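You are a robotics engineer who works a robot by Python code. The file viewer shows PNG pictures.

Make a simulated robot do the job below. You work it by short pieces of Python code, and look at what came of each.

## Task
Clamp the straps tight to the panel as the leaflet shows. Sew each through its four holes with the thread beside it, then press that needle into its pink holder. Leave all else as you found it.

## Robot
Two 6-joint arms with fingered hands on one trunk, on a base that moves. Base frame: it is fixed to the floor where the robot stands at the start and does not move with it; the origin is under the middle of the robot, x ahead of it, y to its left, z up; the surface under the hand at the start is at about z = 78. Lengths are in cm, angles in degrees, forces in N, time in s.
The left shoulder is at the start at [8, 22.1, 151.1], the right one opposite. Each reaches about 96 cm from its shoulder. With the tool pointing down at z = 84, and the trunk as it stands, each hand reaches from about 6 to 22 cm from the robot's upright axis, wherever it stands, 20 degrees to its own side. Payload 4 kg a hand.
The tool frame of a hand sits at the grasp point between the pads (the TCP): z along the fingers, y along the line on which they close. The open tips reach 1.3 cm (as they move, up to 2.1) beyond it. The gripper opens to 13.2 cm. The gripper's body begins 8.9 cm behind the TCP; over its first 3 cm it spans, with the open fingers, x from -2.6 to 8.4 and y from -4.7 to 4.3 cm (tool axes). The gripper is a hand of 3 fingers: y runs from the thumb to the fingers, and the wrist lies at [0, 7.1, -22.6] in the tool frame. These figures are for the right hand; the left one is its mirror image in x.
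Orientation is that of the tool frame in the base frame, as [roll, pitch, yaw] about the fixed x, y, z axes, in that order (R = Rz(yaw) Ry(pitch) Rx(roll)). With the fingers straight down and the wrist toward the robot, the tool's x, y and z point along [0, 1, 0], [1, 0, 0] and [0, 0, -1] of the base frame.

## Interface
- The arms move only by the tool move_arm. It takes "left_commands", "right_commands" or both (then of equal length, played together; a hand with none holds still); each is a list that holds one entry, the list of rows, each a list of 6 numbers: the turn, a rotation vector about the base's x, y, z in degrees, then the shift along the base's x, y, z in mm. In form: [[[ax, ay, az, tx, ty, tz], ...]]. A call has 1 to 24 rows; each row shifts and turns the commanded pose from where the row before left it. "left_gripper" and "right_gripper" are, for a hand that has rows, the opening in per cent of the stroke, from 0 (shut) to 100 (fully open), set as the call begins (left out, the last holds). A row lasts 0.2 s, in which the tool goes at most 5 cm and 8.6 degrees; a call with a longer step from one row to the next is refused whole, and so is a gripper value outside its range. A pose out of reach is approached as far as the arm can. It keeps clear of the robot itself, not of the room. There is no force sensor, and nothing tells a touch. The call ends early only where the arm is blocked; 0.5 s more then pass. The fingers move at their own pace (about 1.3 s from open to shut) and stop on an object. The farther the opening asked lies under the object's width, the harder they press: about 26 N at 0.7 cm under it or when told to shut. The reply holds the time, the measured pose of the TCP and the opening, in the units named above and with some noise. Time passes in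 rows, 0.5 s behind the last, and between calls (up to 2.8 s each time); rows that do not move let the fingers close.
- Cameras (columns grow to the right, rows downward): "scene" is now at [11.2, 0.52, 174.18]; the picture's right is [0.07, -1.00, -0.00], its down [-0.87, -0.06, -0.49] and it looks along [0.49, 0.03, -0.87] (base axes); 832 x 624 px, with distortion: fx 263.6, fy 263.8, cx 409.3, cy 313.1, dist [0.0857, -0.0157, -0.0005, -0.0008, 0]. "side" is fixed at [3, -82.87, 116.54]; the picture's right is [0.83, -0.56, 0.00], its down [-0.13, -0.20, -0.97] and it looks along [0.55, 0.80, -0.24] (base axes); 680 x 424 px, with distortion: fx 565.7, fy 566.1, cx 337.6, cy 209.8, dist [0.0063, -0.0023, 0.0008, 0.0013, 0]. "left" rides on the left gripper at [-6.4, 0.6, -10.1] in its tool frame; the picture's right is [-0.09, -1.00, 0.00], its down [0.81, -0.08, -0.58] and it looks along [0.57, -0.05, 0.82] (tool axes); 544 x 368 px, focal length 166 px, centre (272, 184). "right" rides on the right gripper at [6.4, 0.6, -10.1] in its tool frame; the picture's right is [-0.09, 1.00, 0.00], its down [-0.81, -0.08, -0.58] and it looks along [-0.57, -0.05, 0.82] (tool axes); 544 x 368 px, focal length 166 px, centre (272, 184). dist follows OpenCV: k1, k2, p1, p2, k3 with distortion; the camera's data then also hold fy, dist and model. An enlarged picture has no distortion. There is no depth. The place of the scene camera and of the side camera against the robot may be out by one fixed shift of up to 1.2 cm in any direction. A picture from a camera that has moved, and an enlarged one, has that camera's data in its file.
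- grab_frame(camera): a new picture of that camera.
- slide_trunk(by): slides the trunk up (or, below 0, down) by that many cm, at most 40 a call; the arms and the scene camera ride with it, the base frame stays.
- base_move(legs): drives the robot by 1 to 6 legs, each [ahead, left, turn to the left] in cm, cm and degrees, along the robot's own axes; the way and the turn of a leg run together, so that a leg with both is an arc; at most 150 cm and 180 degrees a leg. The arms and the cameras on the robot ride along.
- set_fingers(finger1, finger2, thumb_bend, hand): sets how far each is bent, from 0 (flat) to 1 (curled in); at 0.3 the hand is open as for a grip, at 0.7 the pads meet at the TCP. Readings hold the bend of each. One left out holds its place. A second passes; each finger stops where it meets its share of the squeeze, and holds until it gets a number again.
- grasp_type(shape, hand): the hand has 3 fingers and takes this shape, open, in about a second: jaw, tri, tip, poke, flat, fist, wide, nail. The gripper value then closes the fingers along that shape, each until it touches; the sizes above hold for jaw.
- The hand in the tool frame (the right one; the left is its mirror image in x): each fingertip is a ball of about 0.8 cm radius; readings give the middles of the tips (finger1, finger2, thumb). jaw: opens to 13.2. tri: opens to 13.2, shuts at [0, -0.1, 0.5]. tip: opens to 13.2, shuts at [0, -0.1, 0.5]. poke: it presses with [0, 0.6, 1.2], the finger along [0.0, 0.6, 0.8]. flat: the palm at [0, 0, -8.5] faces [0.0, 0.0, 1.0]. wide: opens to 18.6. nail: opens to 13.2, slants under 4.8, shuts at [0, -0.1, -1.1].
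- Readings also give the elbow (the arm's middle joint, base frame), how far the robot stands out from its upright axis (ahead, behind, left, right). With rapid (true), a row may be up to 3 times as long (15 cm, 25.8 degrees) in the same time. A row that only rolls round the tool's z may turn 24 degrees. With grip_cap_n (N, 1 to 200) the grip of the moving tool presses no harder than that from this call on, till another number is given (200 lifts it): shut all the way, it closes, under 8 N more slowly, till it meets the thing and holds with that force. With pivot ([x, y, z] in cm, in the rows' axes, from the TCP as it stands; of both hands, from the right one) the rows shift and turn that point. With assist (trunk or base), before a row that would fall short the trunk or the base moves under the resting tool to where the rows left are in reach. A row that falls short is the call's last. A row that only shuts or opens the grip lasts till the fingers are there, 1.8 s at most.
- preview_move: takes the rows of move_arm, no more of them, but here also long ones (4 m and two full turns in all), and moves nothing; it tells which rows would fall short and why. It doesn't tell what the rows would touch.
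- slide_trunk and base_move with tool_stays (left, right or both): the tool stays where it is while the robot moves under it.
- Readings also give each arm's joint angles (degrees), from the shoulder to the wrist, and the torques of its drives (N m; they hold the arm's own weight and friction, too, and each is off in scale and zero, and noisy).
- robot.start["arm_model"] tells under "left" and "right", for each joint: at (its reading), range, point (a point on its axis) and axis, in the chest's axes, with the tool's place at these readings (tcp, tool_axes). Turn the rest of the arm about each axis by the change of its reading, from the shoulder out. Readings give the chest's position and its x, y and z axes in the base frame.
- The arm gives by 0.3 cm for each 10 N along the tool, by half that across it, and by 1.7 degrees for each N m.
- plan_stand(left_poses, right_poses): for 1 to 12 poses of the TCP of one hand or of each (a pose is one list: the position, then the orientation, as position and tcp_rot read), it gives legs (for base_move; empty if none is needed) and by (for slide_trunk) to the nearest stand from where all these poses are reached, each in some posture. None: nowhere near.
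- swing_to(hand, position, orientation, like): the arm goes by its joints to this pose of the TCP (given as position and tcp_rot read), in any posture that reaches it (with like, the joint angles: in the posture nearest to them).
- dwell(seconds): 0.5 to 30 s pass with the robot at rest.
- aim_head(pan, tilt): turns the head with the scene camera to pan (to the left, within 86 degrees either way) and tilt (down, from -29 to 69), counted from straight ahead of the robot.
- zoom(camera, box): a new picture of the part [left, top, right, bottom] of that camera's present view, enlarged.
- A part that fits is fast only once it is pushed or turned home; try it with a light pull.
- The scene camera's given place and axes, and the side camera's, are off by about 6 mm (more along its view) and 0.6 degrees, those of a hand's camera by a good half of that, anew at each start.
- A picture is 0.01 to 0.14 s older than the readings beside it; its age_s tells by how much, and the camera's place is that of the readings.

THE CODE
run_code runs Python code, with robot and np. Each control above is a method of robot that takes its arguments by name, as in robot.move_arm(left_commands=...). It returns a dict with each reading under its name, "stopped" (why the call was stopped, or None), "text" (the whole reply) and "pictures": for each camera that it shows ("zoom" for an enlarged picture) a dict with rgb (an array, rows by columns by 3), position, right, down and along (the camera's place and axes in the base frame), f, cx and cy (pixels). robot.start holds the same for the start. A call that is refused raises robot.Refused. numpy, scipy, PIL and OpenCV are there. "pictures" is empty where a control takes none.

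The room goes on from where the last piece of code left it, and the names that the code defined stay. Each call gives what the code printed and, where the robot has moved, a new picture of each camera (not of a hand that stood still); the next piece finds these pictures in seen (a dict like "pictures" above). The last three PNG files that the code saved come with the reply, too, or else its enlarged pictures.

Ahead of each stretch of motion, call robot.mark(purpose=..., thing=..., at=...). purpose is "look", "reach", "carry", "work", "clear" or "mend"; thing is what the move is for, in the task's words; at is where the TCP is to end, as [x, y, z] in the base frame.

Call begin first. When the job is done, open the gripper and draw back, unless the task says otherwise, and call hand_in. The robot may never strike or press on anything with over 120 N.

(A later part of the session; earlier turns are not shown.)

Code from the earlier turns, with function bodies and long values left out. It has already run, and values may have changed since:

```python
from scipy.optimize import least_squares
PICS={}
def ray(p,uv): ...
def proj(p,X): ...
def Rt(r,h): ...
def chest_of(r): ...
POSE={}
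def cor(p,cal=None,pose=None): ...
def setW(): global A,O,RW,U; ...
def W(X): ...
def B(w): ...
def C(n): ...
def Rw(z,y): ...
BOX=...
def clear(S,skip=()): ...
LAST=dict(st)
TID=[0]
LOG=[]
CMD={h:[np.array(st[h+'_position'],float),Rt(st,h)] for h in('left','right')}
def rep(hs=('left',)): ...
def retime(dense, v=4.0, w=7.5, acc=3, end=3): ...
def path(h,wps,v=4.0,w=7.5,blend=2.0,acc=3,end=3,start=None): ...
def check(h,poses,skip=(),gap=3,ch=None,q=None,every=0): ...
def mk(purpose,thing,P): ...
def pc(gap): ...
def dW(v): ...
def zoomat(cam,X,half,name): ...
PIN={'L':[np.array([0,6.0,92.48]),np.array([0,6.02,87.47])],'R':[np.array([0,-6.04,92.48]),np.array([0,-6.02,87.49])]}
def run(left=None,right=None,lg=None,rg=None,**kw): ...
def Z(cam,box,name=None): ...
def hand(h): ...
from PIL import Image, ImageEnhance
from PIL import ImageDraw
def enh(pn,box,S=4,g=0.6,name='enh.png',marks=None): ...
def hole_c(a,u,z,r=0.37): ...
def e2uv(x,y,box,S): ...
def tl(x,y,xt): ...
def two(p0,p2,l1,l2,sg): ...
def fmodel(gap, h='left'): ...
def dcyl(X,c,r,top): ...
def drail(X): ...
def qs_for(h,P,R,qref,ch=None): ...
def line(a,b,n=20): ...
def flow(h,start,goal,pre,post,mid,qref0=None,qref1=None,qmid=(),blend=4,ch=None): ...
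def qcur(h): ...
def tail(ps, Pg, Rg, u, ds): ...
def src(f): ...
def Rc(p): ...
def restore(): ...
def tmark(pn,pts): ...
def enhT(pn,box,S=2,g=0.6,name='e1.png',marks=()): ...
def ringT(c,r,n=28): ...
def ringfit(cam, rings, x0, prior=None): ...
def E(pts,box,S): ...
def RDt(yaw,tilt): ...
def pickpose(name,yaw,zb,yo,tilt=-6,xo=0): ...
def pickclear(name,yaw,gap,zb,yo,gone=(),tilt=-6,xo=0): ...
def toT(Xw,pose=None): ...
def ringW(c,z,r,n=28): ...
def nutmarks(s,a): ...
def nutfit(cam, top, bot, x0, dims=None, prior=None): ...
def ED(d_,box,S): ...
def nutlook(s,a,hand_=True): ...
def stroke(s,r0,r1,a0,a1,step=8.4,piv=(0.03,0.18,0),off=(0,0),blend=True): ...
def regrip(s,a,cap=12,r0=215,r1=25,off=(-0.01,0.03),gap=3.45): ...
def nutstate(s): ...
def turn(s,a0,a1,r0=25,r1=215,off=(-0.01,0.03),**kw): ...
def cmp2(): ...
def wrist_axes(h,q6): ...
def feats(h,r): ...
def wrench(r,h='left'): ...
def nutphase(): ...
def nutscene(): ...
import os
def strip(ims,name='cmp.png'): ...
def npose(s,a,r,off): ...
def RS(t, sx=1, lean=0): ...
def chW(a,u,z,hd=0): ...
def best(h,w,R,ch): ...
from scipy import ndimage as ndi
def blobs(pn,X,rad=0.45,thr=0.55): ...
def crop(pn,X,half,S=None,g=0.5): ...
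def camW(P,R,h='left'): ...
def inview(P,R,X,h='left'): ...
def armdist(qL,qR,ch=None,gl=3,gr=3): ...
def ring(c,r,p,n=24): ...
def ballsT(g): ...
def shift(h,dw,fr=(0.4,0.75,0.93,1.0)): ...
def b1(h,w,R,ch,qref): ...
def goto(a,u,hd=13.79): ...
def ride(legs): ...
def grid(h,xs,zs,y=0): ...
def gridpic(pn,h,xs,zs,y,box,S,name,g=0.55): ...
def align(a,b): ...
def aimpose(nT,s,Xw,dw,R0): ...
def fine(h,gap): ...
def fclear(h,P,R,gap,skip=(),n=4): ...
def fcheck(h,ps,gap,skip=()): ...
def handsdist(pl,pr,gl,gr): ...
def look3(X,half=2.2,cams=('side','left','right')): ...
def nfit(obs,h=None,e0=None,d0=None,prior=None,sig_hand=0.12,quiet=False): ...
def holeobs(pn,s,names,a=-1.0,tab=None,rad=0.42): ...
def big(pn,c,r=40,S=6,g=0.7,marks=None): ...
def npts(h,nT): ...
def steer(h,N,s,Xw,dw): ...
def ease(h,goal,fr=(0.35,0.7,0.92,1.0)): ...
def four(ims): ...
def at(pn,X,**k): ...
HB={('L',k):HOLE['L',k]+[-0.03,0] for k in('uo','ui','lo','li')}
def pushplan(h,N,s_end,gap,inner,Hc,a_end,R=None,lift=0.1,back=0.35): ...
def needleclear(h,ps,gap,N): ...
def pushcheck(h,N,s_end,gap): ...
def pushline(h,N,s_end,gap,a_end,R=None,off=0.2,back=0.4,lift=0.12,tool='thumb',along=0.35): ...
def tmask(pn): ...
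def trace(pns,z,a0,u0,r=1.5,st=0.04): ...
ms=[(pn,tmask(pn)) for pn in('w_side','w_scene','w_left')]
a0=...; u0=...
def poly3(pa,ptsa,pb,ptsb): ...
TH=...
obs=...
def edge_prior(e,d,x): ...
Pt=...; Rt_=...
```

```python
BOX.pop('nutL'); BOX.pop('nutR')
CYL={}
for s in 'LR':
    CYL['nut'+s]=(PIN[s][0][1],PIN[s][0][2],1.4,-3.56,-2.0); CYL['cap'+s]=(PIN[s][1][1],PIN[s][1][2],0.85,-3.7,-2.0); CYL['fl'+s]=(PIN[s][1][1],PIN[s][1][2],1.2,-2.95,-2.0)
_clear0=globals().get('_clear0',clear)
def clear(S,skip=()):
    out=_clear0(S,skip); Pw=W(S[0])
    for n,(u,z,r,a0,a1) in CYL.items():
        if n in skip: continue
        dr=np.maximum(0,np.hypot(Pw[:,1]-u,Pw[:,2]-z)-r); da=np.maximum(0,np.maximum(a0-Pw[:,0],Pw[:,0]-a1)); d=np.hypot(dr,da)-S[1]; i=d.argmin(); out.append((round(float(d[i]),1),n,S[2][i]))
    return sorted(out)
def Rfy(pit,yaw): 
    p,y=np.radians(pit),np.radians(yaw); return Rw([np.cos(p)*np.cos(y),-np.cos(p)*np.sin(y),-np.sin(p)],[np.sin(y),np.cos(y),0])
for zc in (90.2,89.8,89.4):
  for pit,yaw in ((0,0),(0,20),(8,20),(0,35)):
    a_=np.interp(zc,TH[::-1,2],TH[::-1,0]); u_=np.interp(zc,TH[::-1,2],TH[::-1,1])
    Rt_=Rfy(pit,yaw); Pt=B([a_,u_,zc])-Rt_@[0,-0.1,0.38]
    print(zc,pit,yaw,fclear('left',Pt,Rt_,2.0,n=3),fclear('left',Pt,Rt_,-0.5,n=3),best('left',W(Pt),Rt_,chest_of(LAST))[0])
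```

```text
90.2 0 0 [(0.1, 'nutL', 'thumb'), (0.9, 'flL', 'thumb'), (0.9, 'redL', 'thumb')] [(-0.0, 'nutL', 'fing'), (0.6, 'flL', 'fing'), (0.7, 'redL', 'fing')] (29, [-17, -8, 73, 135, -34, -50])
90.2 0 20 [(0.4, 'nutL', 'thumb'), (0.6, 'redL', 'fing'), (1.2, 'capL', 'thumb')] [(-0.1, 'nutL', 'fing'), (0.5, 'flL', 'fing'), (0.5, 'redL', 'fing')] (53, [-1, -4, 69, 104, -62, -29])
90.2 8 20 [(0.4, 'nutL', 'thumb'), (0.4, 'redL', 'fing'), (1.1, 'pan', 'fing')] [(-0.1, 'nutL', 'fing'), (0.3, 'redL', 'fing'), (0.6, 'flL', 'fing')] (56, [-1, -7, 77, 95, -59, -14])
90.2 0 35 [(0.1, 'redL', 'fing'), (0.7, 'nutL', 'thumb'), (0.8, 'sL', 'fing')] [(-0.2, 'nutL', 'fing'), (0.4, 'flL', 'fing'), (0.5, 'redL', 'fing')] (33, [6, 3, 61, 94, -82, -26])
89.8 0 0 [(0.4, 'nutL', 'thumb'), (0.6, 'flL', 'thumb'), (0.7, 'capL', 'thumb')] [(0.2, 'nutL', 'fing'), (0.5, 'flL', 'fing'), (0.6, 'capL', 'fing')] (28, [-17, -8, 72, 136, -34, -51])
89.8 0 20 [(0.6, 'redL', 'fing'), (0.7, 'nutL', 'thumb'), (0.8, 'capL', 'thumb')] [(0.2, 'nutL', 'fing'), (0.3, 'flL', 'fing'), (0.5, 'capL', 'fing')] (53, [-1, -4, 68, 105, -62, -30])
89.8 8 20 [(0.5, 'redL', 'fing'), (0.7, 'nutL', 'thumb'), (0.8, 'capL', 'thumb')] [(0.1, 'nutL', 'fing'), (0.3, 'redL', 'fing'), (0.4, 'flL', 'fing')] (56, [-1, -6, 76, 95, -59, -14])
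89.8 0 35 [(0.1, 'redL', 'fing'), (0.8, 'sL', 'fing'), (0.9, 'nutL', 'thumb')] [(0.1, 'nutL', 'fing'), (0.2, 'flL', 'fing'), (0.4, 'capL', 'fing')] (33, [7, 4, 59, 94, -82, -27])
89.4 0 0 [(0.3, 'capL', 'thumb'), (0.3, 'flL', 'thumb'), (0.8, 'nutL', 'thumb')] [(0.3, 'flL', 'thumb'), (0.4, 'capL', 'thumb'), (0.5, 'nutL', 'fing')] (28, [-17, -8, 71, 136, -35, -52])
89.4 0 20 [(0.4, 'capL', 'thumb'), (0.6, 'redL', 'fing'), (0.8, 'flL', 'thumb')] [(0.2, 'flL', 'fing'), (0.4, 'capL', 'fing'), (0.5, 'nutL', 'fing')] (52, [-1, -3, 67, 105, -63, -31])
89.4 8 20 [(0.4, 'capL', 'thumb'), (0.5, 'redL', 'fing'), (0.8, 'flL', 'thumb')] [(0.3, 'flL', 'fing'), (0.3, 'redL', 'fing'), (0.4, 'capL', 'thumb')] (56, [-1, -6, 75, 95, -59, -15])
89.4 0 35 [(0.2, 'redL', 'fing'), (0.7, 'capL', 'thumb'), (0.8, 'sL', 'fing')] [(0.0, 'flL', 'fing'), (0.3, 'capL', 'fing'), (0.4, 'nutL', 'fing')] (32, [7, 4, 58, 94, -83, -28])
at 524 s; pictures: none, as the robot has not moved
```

```python
zc=89.6; a_=np.interp(zc,TH[::-1,2],TH[::-1,0]); u_=np.interp(zc,TH[::-1,2],TH[::-1,1])
Rt_=Rfy(8,18); Pt=B([a_,u_,zc])-Rt_@[0,-0.1,0.38]; Ppre=Pt-Rt_[:,2]*2.5
d=flow('left',tuple(CMD['left']),(Ppre,Rt_),dW([-2.5,0,0]),-Rt_[:,2]*0.8,[B([-8.5,7.5,96])],qref1=[-1,-6,75,95,-59,-15],blend=2)
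ps=retime(d,v=3.5,w=8.4,acc=2,end=3)
q=check('left',ps,gap=2.2); fcheck('left',ps,2.2); print(armdist(q,qcur('right')))
mk('mend','left thread',Pt)
run(left=ps,lg=pc(2.0)); rep()
zoomat('side',B([-3.8,7.3,90]),4,'w_side'); Z('left',[212,100,342,220],'w_left'); Z('right',[232,122,322,212],'v_right')
```

```text
left 19 rows; ikerr 0.0 joint margin (np.float64(9.4), 0, array([  -3.,   15.,   95.,   15., -106.,  -83.])) max step 6 end q [ -1. -11.  81.  96. -57. -15.] 
   clear [(2.2, 'sL', 'tip', 0), (2.4, 'nutL', 'tip', 18), (2.5, 'capL', 'tip', 18), (2.6, 'pan', 'tip', 0)]
  fine left [(2.0, 'sL', 'hub', 0), (2.4, 'nutL', 'fing', 11), (2.6, 'capL', 'thumb', 18), (2.6, 'pan', 'fing', 0), (2.8, 'redL', 'fing', 18)]
(np.float64(12.0), 'tip', 'tip')
left t 528.1 W [-6.4   8.21 89.77] meas-cmd [ 0.11 -0.1  -0.23] [-0.2  0.1  0.1] gap 2.02 q [ -1. -11.  81.  96. -57. -15.]
at 529 s; pictures: scene, left, side, w_side.png, w_left.png, v_right.png
```

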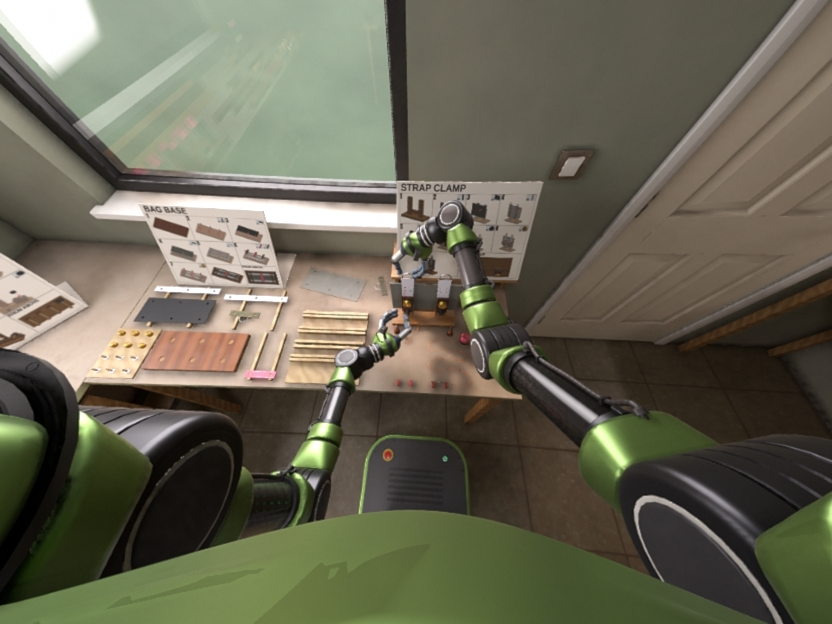

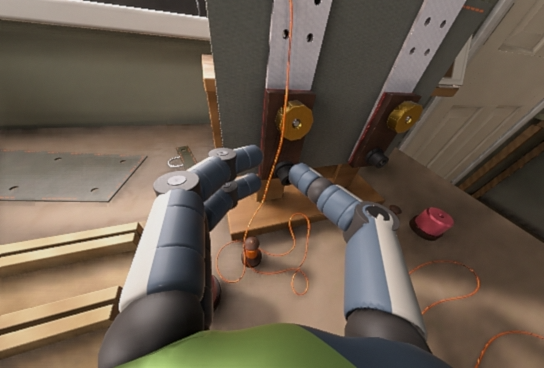

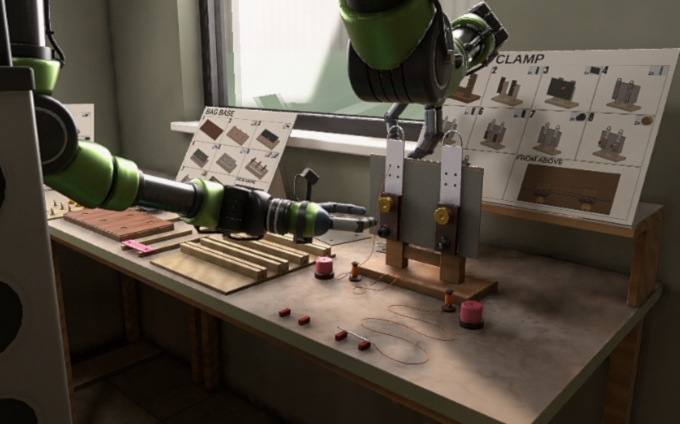

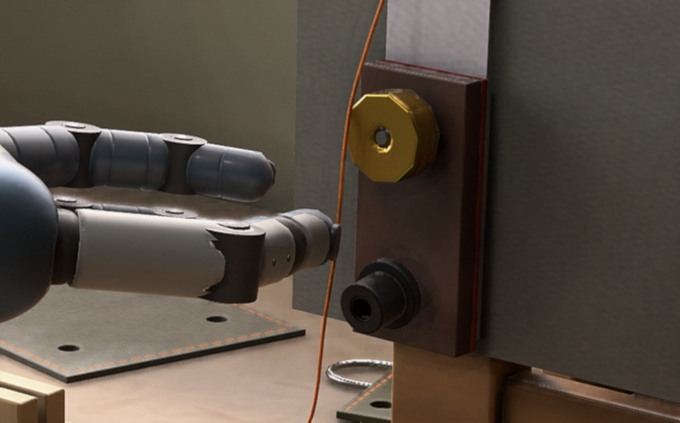

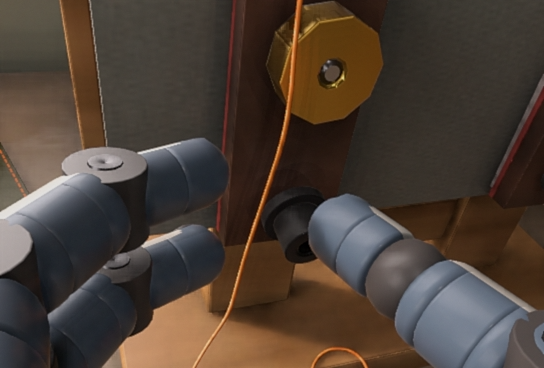

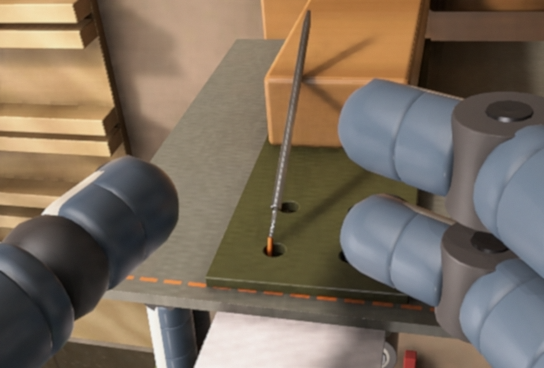

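```python
def ridge(pn,ys,x0s,w=7):
    m=tmask(pn); out=[]
    for y,x0 in zip(ys,x0s):
        xs=np.arange(int(x0)-w,int(x0)+w+1); v=m[y,xs]; v=np.clip(v-0.5*v.max(),0,None); out.append((float((xs*v).sum()/v.sum()),y))
    return out
ps_=ridge('w_side',[150,180,210,270,300,340],[344,341,339,332,327,322],5); pl_=ridge('w_left',[20,60,100,135,165,200,235,270,300],[299,295,290,283,274,264,252,241,232],6); print(ps_,pl_)
def camshift(pn,lms,sig=0.12):
    p=cor(PICS[pn],pose=np.zeros(6)); f=lambda x:np.r_[np.concatenate([proj(p,B(w)-x)-uv for w,uv in lms]),x/sig]
    r=least_squares(f,np.zeros(3)); POSE[PICS[pn]['key']]=np.r_[r.x,0,0,0]; print('shift',RW.T@r.x,'res',r.fun[:-3].round(1))
print(proj(C('w_side'),B([-3.52,*PIN['L'][0][1:]])),proj(C('w_side'),B([-3.68,*PIN['L'][1][1:]])))
camshift('w_left',[([-3.52,*PIN['L'][0][1:]],(331.5,71.5)),([-3.68,*PIN['L'][1][1:]],(303.5,247))])
TH=poly3('w_side',ps_,'w_left',pl_)
Pm,Rm=hand('left'); print('hand',W(Pm)); print((B(TH)-Pm)@Rm if False else [(Rm.T@(B(w)-Pm)).round(2) for w in TH])
```

```text
[(343.59553409298667, 150), (341.5171562018554, 180), (339.20360435556603, 210), (332.1900578682971, 270), (327.4243545202023, 300), (321.88957577375254, 340)] [(298.748408858503, 20), (289.09338382548736, 60), (289.6578483968632, 100), (284.46498135017924, 135), (275.33883680275784, 165), (264.3560569389783, 200), (251.82329184756165, 235), (242.084047011109, 270), (233.84610952108483, 300)]
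[381.64 137.72] [374.53 299.35]
shift [ 0.88 -0.33 -0.24] res [ 1.6  4.8 -2.  -7.1]
(343.59553409298667, 150) [-3.86  7.15 91.97] 0.0
(341.5171562018554, 180) [-3.89  7.19 91.03] 0.0
(339.20360435556603, 210) [-3.83  7.3  90.06] 0.01
(332.1900578682971, 270) [-3.73  7.6  88.08] 0.0
(327.4243545202023, 300) [-3.76  7.75 87.1 ] 0.01
(321.88957577375254, 340) [-3.77  7.92 85.78] 0.0
hand [-5.62  7.92 89.6 ]
[array([-2.61, -0.2 ,  1.57]), array([-1.67, -0.17,  1.66]), array([-0.71, -0.04,  1.82]), array([1.24, 0.28, 2.09]), array([2.22, 0.42, 2.16]), array([3.54, 0.58, 2.27])]
at 532 s; pictures: none, as the robot has not moved
```

```python
POSE.pop(PICS['w_left']['key'],None)
zoomat('side',B([-3.5,0,89.5]),4.5,'c_s'); zoomat('scene',B([-3.5,0,89.5]),4,'c_h')
def circ(a,u,z,r,n=20): return np.array([B([a,u+r*np.cos(t),z+r*np.sin(t)]) for t in np.linspace(0,2*np.pi,n,endpoint=False)])
mk_=[circ(-3.68,*PIN[s][1][1:],0.8) for s in 'LR']+[circ(-3.54,*PIN[s][0][1:],1.4) for s in 'LR']
enh('c_s',[100,40,600,400],3,g=0.5,name='o1.png',marks=mk_); enh('c_h',[230,200,600,420],4,g=0.5,name='o2.png',marks=mk_); enh('w_left',[200,0,420,300],4,g=0.5,name='o3.png',marks=mk_);
```

```text
at 535 s; pictures: o1.png, o2.png, o3.png
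```

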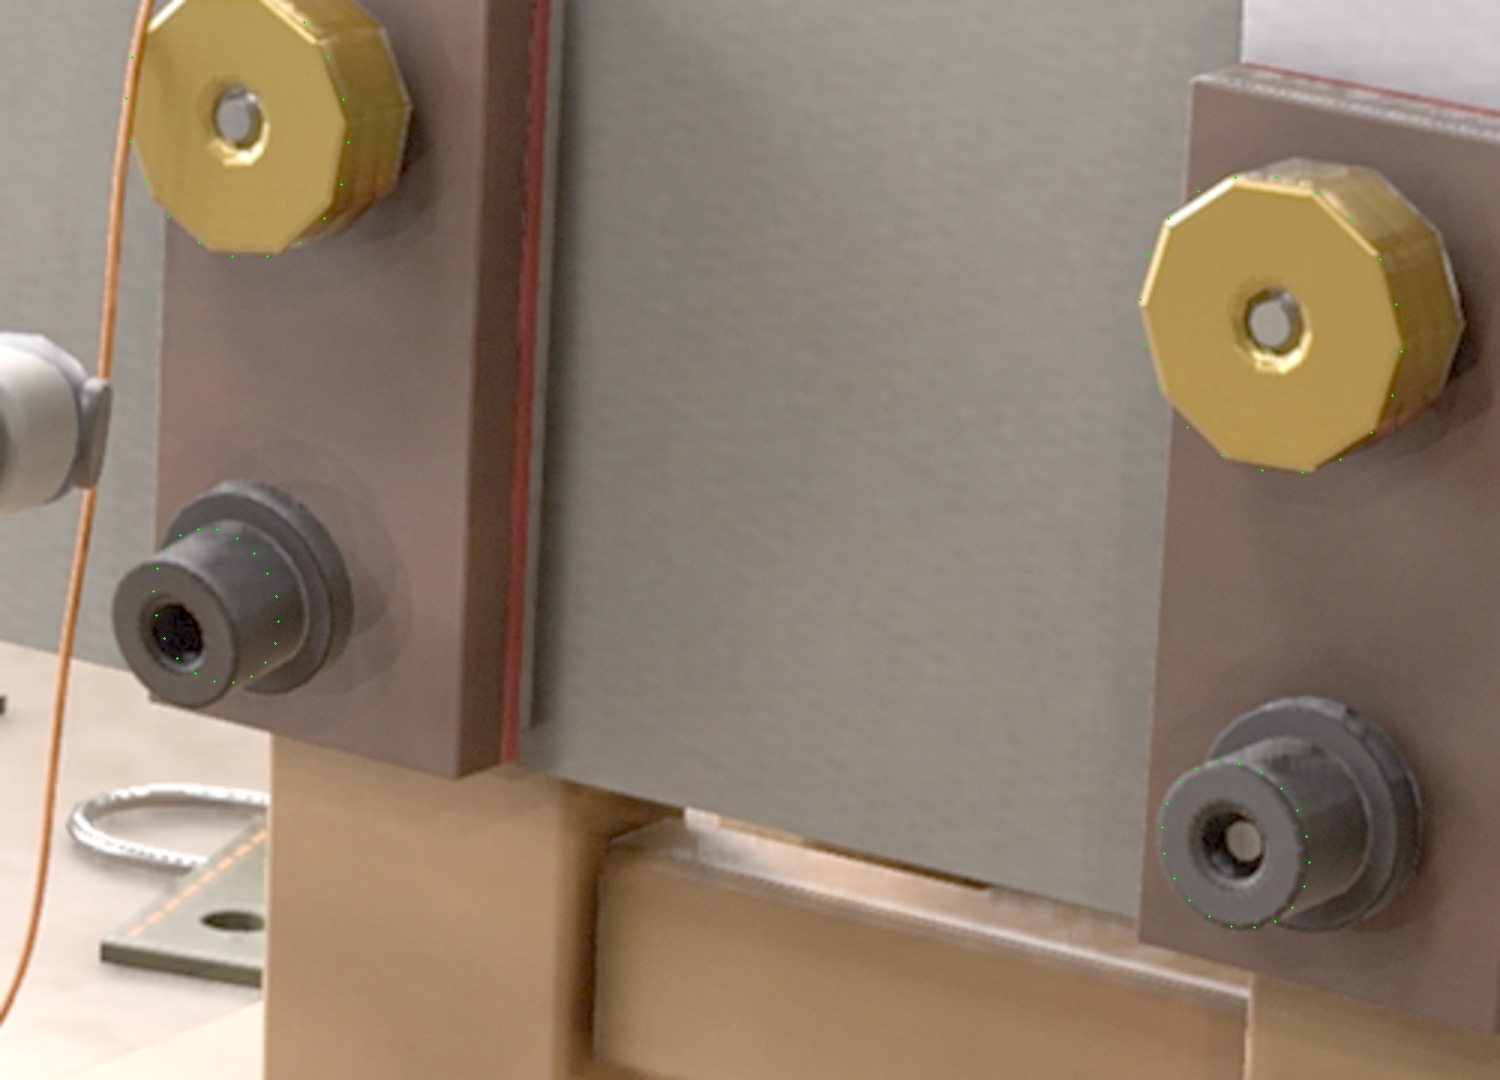

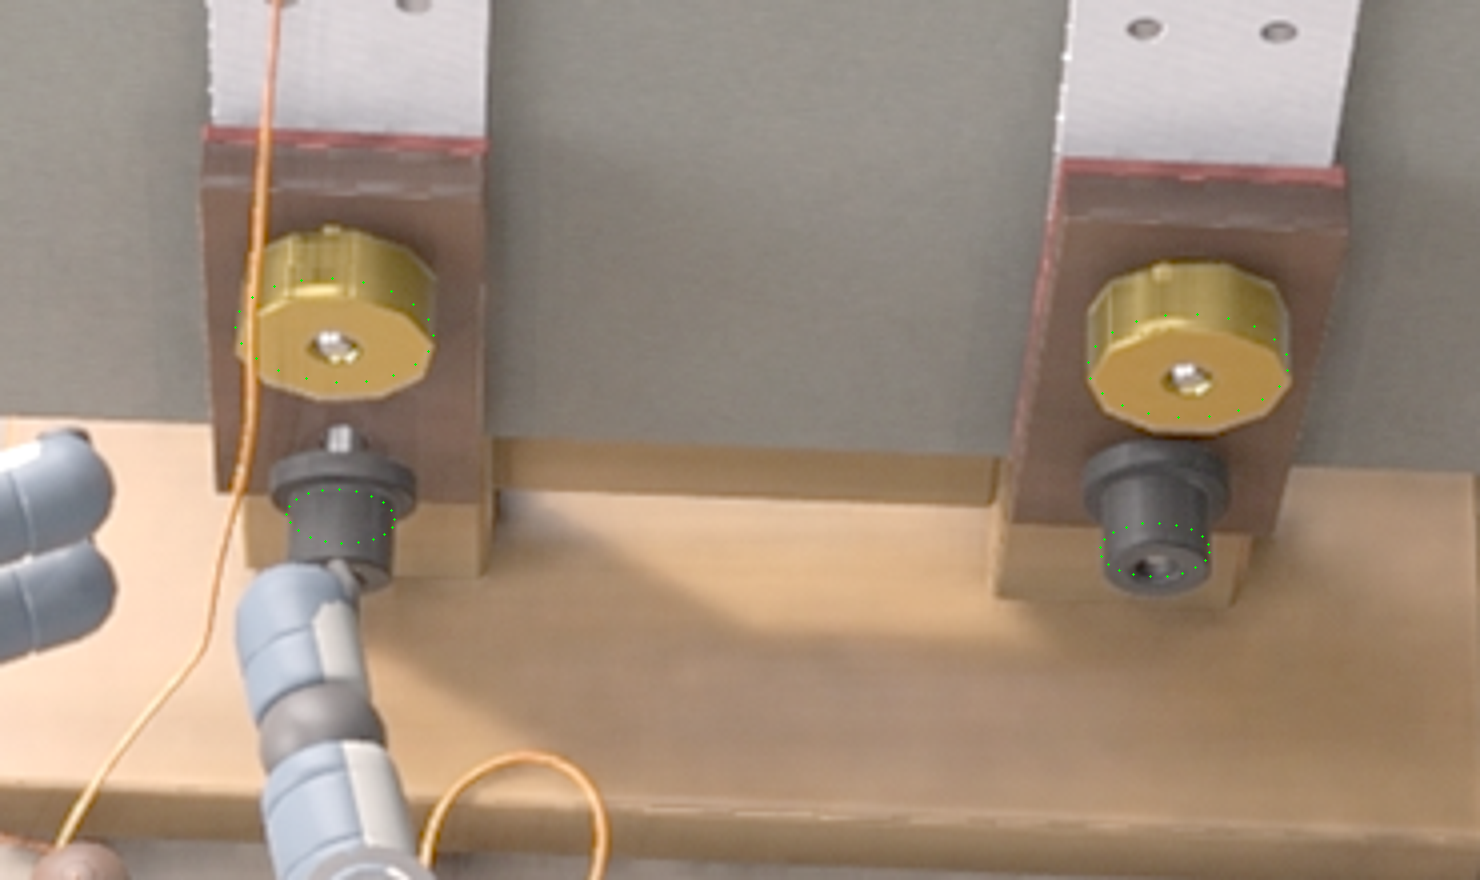

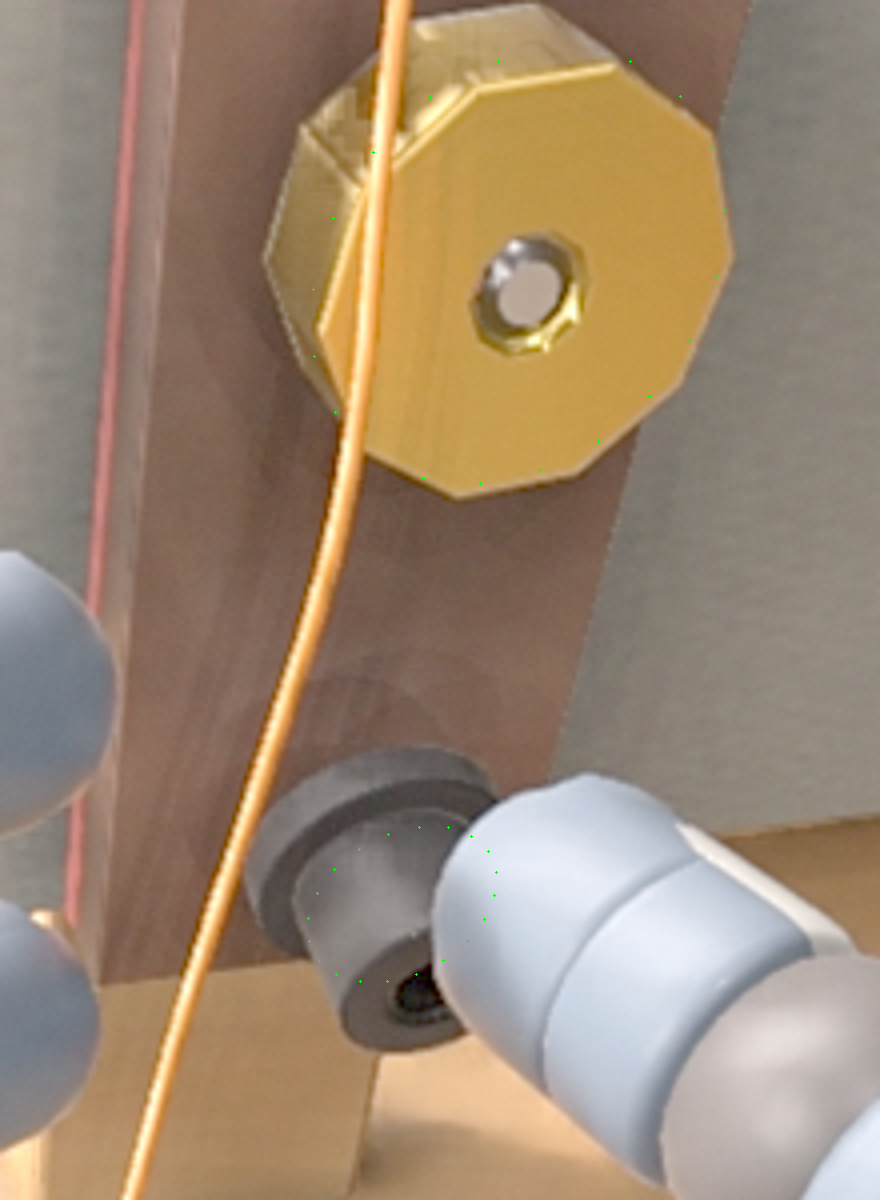

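```python
out=[]
X=B([-3.68,*PIN['L'][1][1:]])
for k,p in PICS.items():
    if not p.get('key'): continue
    c=C(k); d=(X-c['position'])@c['along']
    if d<=0: continue
    uv=proj(c,X); H,Wd=p['rgb'].shape[:2]; sc=c['f']/d
    if 0<uv[0]<Wd and 0<uv[1]<H and sc>9 and p['key'][1]>85: out.append((p['key'][1],k,round(sc)))
out.sort(); print(out); print([(i,LOG[i]['t']) for i in range(90,len(LOG),6)],len(LOG),TID)
ims=[]
for tid,k,sc in out[:24]:
    c=proj(C(k),X); r=int(2.6*sc); im=big(k,c,r=min(r,150),S=3,g=0.55,marks=[circ(-3.68,*PIN['L'][1][1:],0.8)]).resize((260,260)); ImageDraw.Draw(im).text((60,20),f'{k} {tid}',fill=(255,0,0)); ims.append(im)
n=len(ims); c=6; r=-(-n//c); im=Image.new('RGB',(260*c,260*r))
for i,x in enumerate(ims): im.paste(x,((i%c)*260,(i//c)*260))
im.save('o1.png')
```

```text
[(93, 'i_s', 17), (96, 'i_h', 18), (97, 'f_h', 18), (173, 'k_h', 18), (174, 'k_s', 33), (181, 'h_hL', 18), (181, 'h_hR', 18), (181, 's6', 28), (188, 'm_r', 10), (196, 'v_scene', 17), (197, 'w_left2', 30), (197, 'w_right', 21), (197, 'w_scene', 17), (197, 'w_scene2', 17), (198, 'c_h', 17), (198, 'c_s', 33), (198, 'v_right', 25), (198, 'w_left', 31), (198, 'w_side', 33)]
[(90, 204.1), (96, 216.5), (102, 233.8), (108, 254.2), (114, 267.6), (120, 281.4), (126, 304.9), (132, 328.4), (138, 346.7), (144, 364.6), (150, 382.5), (156, 401.5), (162, 419.7), (168, 435.4), (174, 445.0), (180, 458.4), (186, 471.9), (192, 482.5)] 198 [198]
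at 535 s; pictures: o1.png
```

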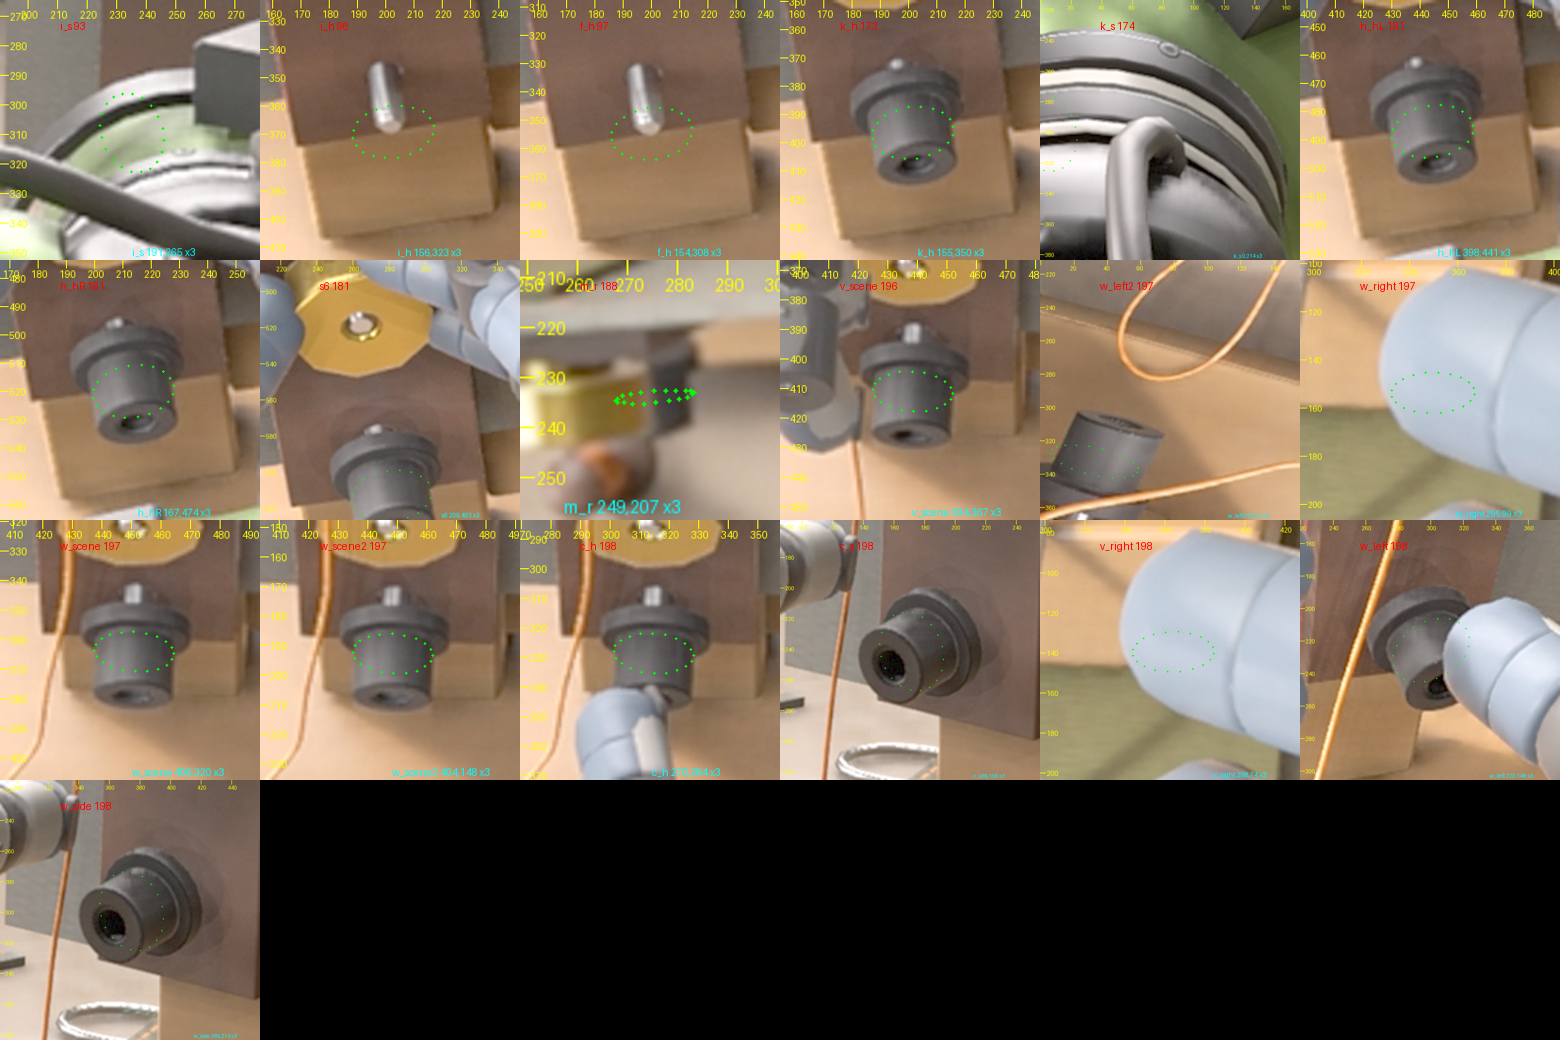

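```python
for i in range(97,128):
    l=LOG[i]; R=RW.T@Rt(l,'left'); c=l['cmd']['left'][0]
    print(i,l['t'],W(l['left_position']),'cmd',W(c),'z',R[:,2].round(1),'y',R[:,1].round(1),'gap',l['left_finger_gap'],wrench(l)[0])
print(PICS['cap_s']['key'],PICS['cap_h']['key'],PICS['k_s2']['key'],PICS['k_s3']['key'])
```

```text
97 222.4 [-23.31  33.79  80.57] cmd [-23.54  33.78  80.37] z [ 0.  0. -1.] y [-0.6 -0.8 -0. ] gap 2.14 [0.24 0.11]
98 223.6 [-23.4   33.63  80.2 ] cmd [-23.7   33.65  80.13] z [ 0.  0. -1.] y [-0.6 -0.8 -0. ] gap 0.44 [0.44 0.07]
99 228.9 [-5.84 -6.06 87.33] cmd [-6.04 -6.   87.22] z [ 1.  0. -0.] y [ 0.  -0.3  0.9] gap 0.34 [0.03 0.02]
100 230.8 [-4.46 -6.02 87.09] cmd [-4.66 -5.98 87.13] z [ 1.  -0.1  0.1] y [-0.1 -0.3  0.9] gap 0.36 [2.01 0.02]
101 232.6 [-3.71 -5.93 87.05] cmd [-3.21 -5.98 87.13] z [ 1.  -0.1  0.1] y [-0.1 -0.3  0.9] gap 0.47 [ 0.1  -0.05]
102 233.8 [-3.69 -6.   87.21] cmd [-4.16 -5.98 87.13] z [ 1.  -0.1  0.1] y [-0.1 -0.3  0.9] gap 0.42 [2.51 0.  ]
103 240.0 [-22.61  29.73  82.23] cmd [-22.52  29.68  82.31] z [-0.  -0.1 -1. ] y [-0.2 -1.   0.1] gap 1.73 [ 0.09 -0.03]
104 243.2 [-22.71  29.62  86.22] cmd [-22.5   29.51  86.17] z [ 0.7  0.  -0.7] y [ 0.7 -0.1  0.7] gap 1.73 [ 0.03 -0.01]
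105 246.5 [-22.61  29.15  82.4 ] cmd [-22.51  29.03  82.31] z [-0.   0.1 -1. ] y [-0.2  1.   0.1] gap 1.73 [-0.2  -0.06]
106 248.0 [-22.55  29.1   80.46] cmd [-22.42  28.93  80.43] z [-0.   0.1 -1. ] y [-0.2  1.   0.1] gap 1.77 [-0.13  0.04]
107 249.1 [-22.55  29.07  80.42] cmd [-22.42  28.93  80.43] z [-0.   0.1 -1. ] y [-0.2  1.   0.1] gap 0.47 [-0.27  0.02]
108 254.2 [-6.17  6.13 86.99] cmd [-6.04  5.94 87.03] z [ 1.  -0.   0.1] y [-0.1  0.1  1. ] gap 0.48 [-0.03  0.02]
109 255.8 [-4.55  5.91 87.08] cmd [-4.49  5.81 87.11] z [ 1.  -0.   0.1] y [-0.1  0.1  1. ] gap 0.47 [0.89 0.02]
110 257.7 [-3.56  5.92 86.94] cmd [-2.84  5.81 87.11] z [ 1.  -0.   0.1] y [-0.1  0.1  1. ] gap 0.57 [1.14 0.01]
111 259.3 [-3.73  5.94 87.14] cmd [-3.79  5.81 87.11] z [ 1.  -0.   0.1] y [-0.1  0.1  1. ] gap 0.48 [ 1.07 -0.05]
112 260.0 [-3.8   5.96 87.11] cmd [-4.04  5.81 87.11] z [ 1.  -0.   0.1] y [-0.1  0.1  1. ] gap 0.48 [ 0.6  -0.02]
113 264.1 [-16.51  14.31  88.5 ] cmd [-16.48  14.4   88.54] z [ 0.6  0.6 -0.5] y [-0.1  0.7  0.7] gap 3.7 [ 0.24 -0.01]
114 267.6 [-24.83  26.48  80.42] cmd [-24.83  26.55  80.35] z [ 0.  0. -1.] y [-0.6  0.8 -0. ] gap 3.71 [-0.31 -0.02]
115 268.5 [-24.78  26.46  80.39] cmd [-24.83  26.55  80.23] z [ 0.  0. -1.] y [-0.6  0.8 -0. ] gap 2.03 [ 0.75 -0.03]
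116 273.1 [-5.82  5.84 92.27] cmd [-5.89  5.85 92.44] z [ 1. -0. -0.] y [0.  0.9 0.4] gap 1.94 [-1.19 -0.01]
117 274.4 [-4.73  5.79 92.53] cmd [-4.64  5.77 92.6 ] z [ 1. -0. -0.] y [0.  0.9 0.4] gap 1.94 [-0.97 -0.01]
118 275.3 [-4.07  5.74 92.53] cmd [-4.04  5.74 92.54] z [ 1. -0. -0.] y [0.  0.9 0.4] gap 1.94 [-0.44 -0.01]
119 276.1 [-3.9   5.77 92.35] cmd [-3.54  5.74 92.51] z [ 1. -0. -0.] y [0.  0.9 0.4] gap 1.96 [-1.2  -0.04]
120 281.4 [-3.78  6.18 92.55] cmd [-3.56  6.14 92.59] z [1. 0. 0.] y [ 0.  -0.8 -0.6] gap 1.93 [-0.66 -0.02]
121 285.2 [-3.88  5.9  92.35] cmd [-3.82  5.8  92.46] z [ 1.  0. -0.] y [0.  0.9 0.4] gap 3.53 [-0.37 -0.04]
122 287.5 [-3.87  5.84 92.49] cmd [-3.82  5.8  92.46] z [ 1. -0. -0.] y [0.  0.9 0.4] gap 2.01 [-2.31 -0.03]
123 292.7 [-3.83  6.24 92.63] cmd [-3.68  6.14 92.59] z [ 1. -0. -0.] y [-0.  -0.8 -0.6] gap 2.06 [-1.13  0.12]
124 297.8 [-3.82  5.88 92.46] cmd [-3.68  5.75 92.43] z [ 1.  0. -0.] y [0.  0.9 0.4] gap 3.54 [0.11 0.05]
125 299.2 [-3.81  5.73 92.41] cmd [-3.68  5.75 92.43] z [ 1.  0. -0.] y [0.  0.9 0.4] gap 2.18 [0.81 0.02]
126 304.9 [-3.6   6.14 92.49] cmd [-3.6   6.09 92.56] z [ 1. -0. -0.] y [-0.  -0.8 -0.6] gap 2.13 [-0.14 -0.07]
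127 309.8 [-3.73  5.88 92.54] cmd [-3.62  5.75 92.43] z [ 1. -0. -0.] y [0.  0.9 0.4] gap 3.52 [0.45 0.05]
('side', 97) ('scene', 97) ('side', 102) ('side', 102)
at 535 s; pictures: none, as the robot has not moved
```

```python
camshift('w_left',[([-3.52,*PIN['L'][0][1:]],(331.5,72.5))],sig=0.1)
TH=poly3('w_side',ps_,'w_left',pl_[2:])
Pm,Rm=hand('left'); dc=CMD['left'][0]-Pm; print(W(Pm),RW.T@dc)
R=CMD['left'][1]; thumbT=np.array([0,-1.01-0.87,0.37])
cp=lambda a:(B([a,PIN['L'][1][1]+0.1,PIN['L'][1][2]])-R@thumbT+dc,R)
print(W(Pm+Rm@thumbT))
ps=path('left',[cp(-5.9),cp(-5.4)],v=1.5,blend=0.4,acc=2,end=2)+[cp(-5.0),cp(-4.6),cp(-4.2),cp(-3.9),cp(-3.8)]
fcheck('left',ps[:-3],2.0,skip=('capL','flL')); check('left',ps,gap=2,skip=('capL','flL'))
mk('mend','left black cap',cp(-4.6)[0])
run(left=ps); rep(); print(LAST['left_fingertips'],LAST['left_joint torques'])
zoomat('side',B([-3.5,0,89.5]),4.5,'c_s')
enh('c_s',[0,40,340,340],3,g=0.5,name='o1.png',marks=mk_); os.remove('c_s.png')
```

```text
shift [0.05 0.05 0.05] res [-0.1 -0.1]
(343.59553409298667, 150) [-3.86  7.16 91.97] 0.01
(341.5171562018554, 180) [-3.91  7.18 91.03] 0.0
(339.20360435556603, 210) [-3.85  7.29 90.06] 0.01
(332.1900578682971, 270) [-3.77  7.58 88.09] 0.01
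(327.4243545202023, 300) [-3.76  7.74 87.1 ] 0.0
(321.88957577375254, 340) [-3.78  7.92 85.78] 0.01
[-6.46  8.3  89.89] [-0.04  0.01  0.12]
[-6.69  6.4  89.84]
  fine left [(1.1, 'redL', 'fing', 4), (1.4, 'pan', 'fing', 4), (1.8, 'sL', 'fing', 4), (2.2, 'gL', 'fing', 4), (2.4, 'nutL', 'fing', 0)]
left 8 rows; ikerr 0.0 joint margin (np.float64(56.2), 0, array([ -1., -10.,  79.,  96., -57., -16.])) max step 4 end q [ -2.  -4.  70.  99. -57. -20.] 
   clear [(0.7, 'redL', 'tip', 7), (0.8, 'pan', 'tip', 7), (1.3, 'sL', 'tip', 6), (2.4, 'nutL', 'tip', 0)]
left t 537.0 W [-4.54  7.94 87.53] meas-cmd [-0.93 -0.06 -0.09] [-0.3 -0.  -0.6] gap 2.11 q [ -1.  -5.  71.  99. -58. -20.]
[[-1.14, 1.71, 0.46], [1.18, 1.76, 0.48], [-0.09, -1.9, 0.43]] [6.72, 13.75, 0.74, 9.6, 0.98, 1.65, -0.2]
at 537 s; pictures: scene, left, side, o1.png
```

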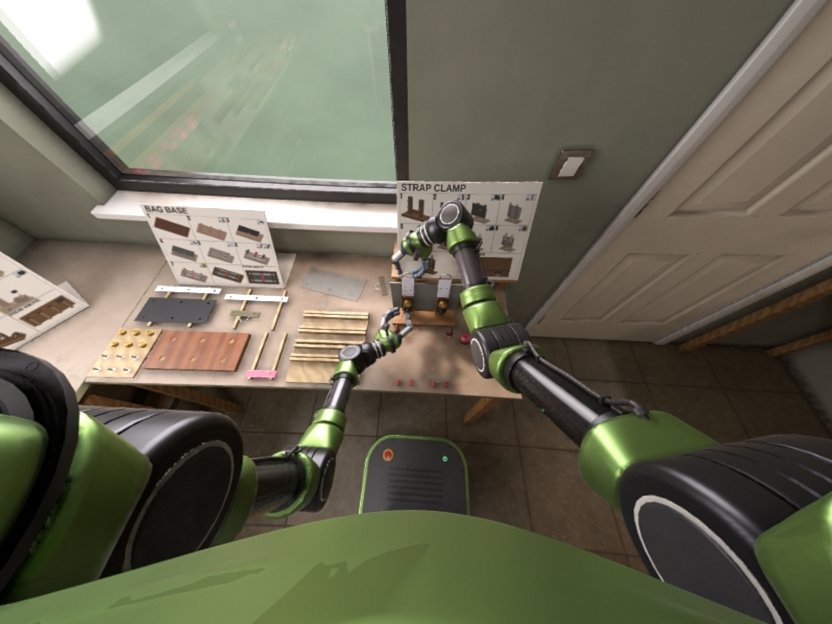

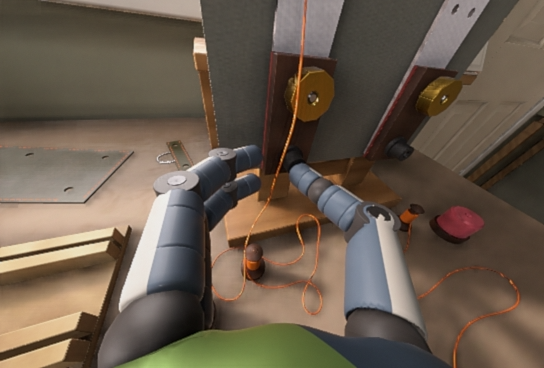

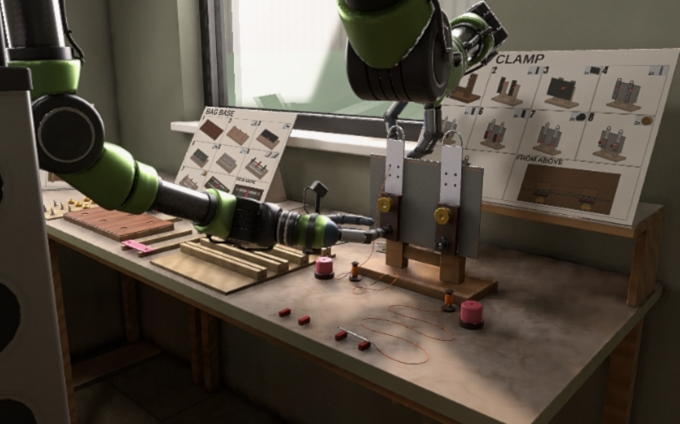

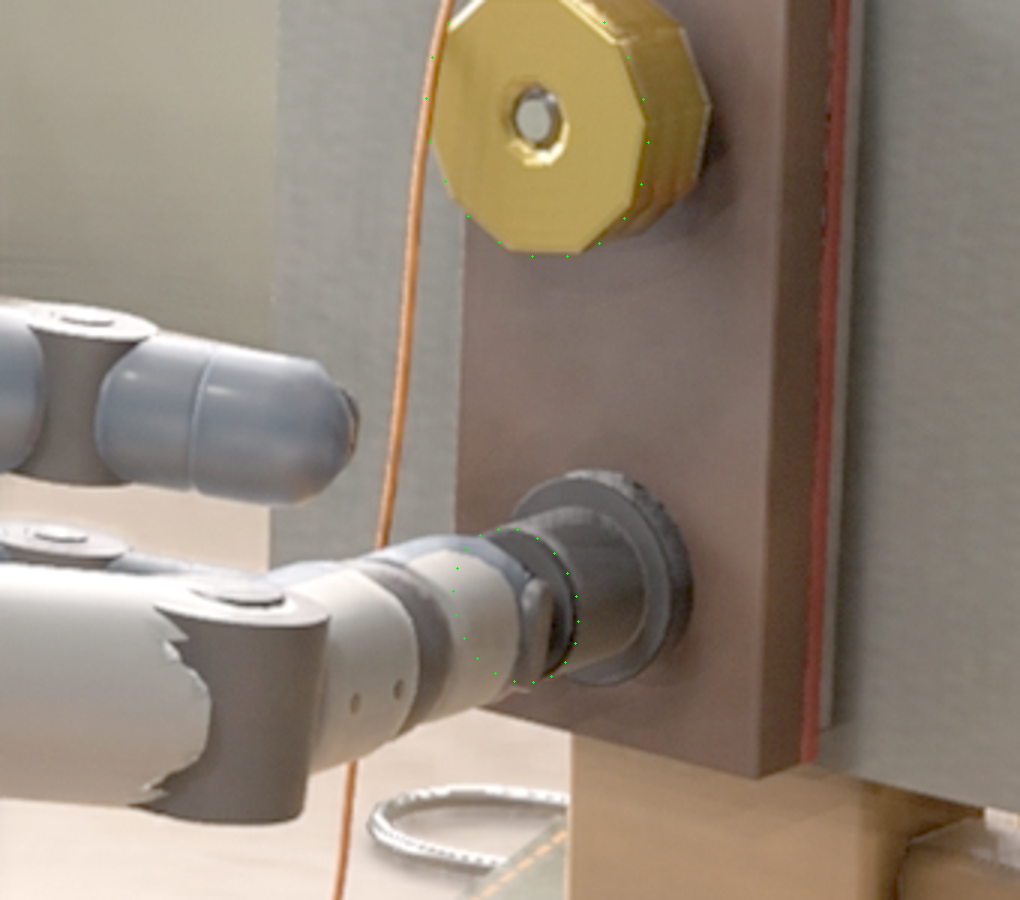

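```python
zc=89.6; a_=np.interp(zc,TH[::-1,2],TH[::-1,0]); u_=np.interp(zc,TH[::-1,2],TH[::-1,1])
Pt=B([a_,u_,zc])-R@[0,-0.1,0.38]+dc
b0=cp(-5.2); ps=path('left',[b0,(Pt-R[:,2]*0.9,R),(Pt,R)],v=1.3,blend=0.4,acc=2,end=2)
fcheck('left',ps[2:],2.0); print([W(p[0]) for p in ps])
mk('mend','left thread',Pt)
run(left=ps); rep()
zoomat('side',B([-3.8,7.3,90]),4,'w_side'); Z('left',[212,100,342,220],'w_left')
enh('w_side',[200,60,500,400],3,g=0.5,name='o1.png',marks=mk_); os.remove('w_side.png')
```

```text
fine left [(0.6, 'redL', 'fing', 2), (0.7, 'capL', 'thumb', 2), (0.7, 'nutL', 'thumb', 2), (0.9, 'flL', 'thumb', 2), (1.2, 'pan', 'fing', 2)]
[array([-4.14,  8.  , 87.62]), array([-5.01,  7.98, 87.96]), array([-5.03,  7.91, 89.02]), array([-4.7 ,  7.74, 89.84]), array([-4.2 ,  7.58, 89.77])]
left t 538.8 W [-4.13  7.62 89.69] meas-cmd [ 0.07  0.04 -0.08] [-0.2 -0.   0.2] gap 1.91 q [ -2.  -8.  78.  97. -56. -15.]
at 539 s; pictures: scene, left, side, w_left.png, o1.png
```

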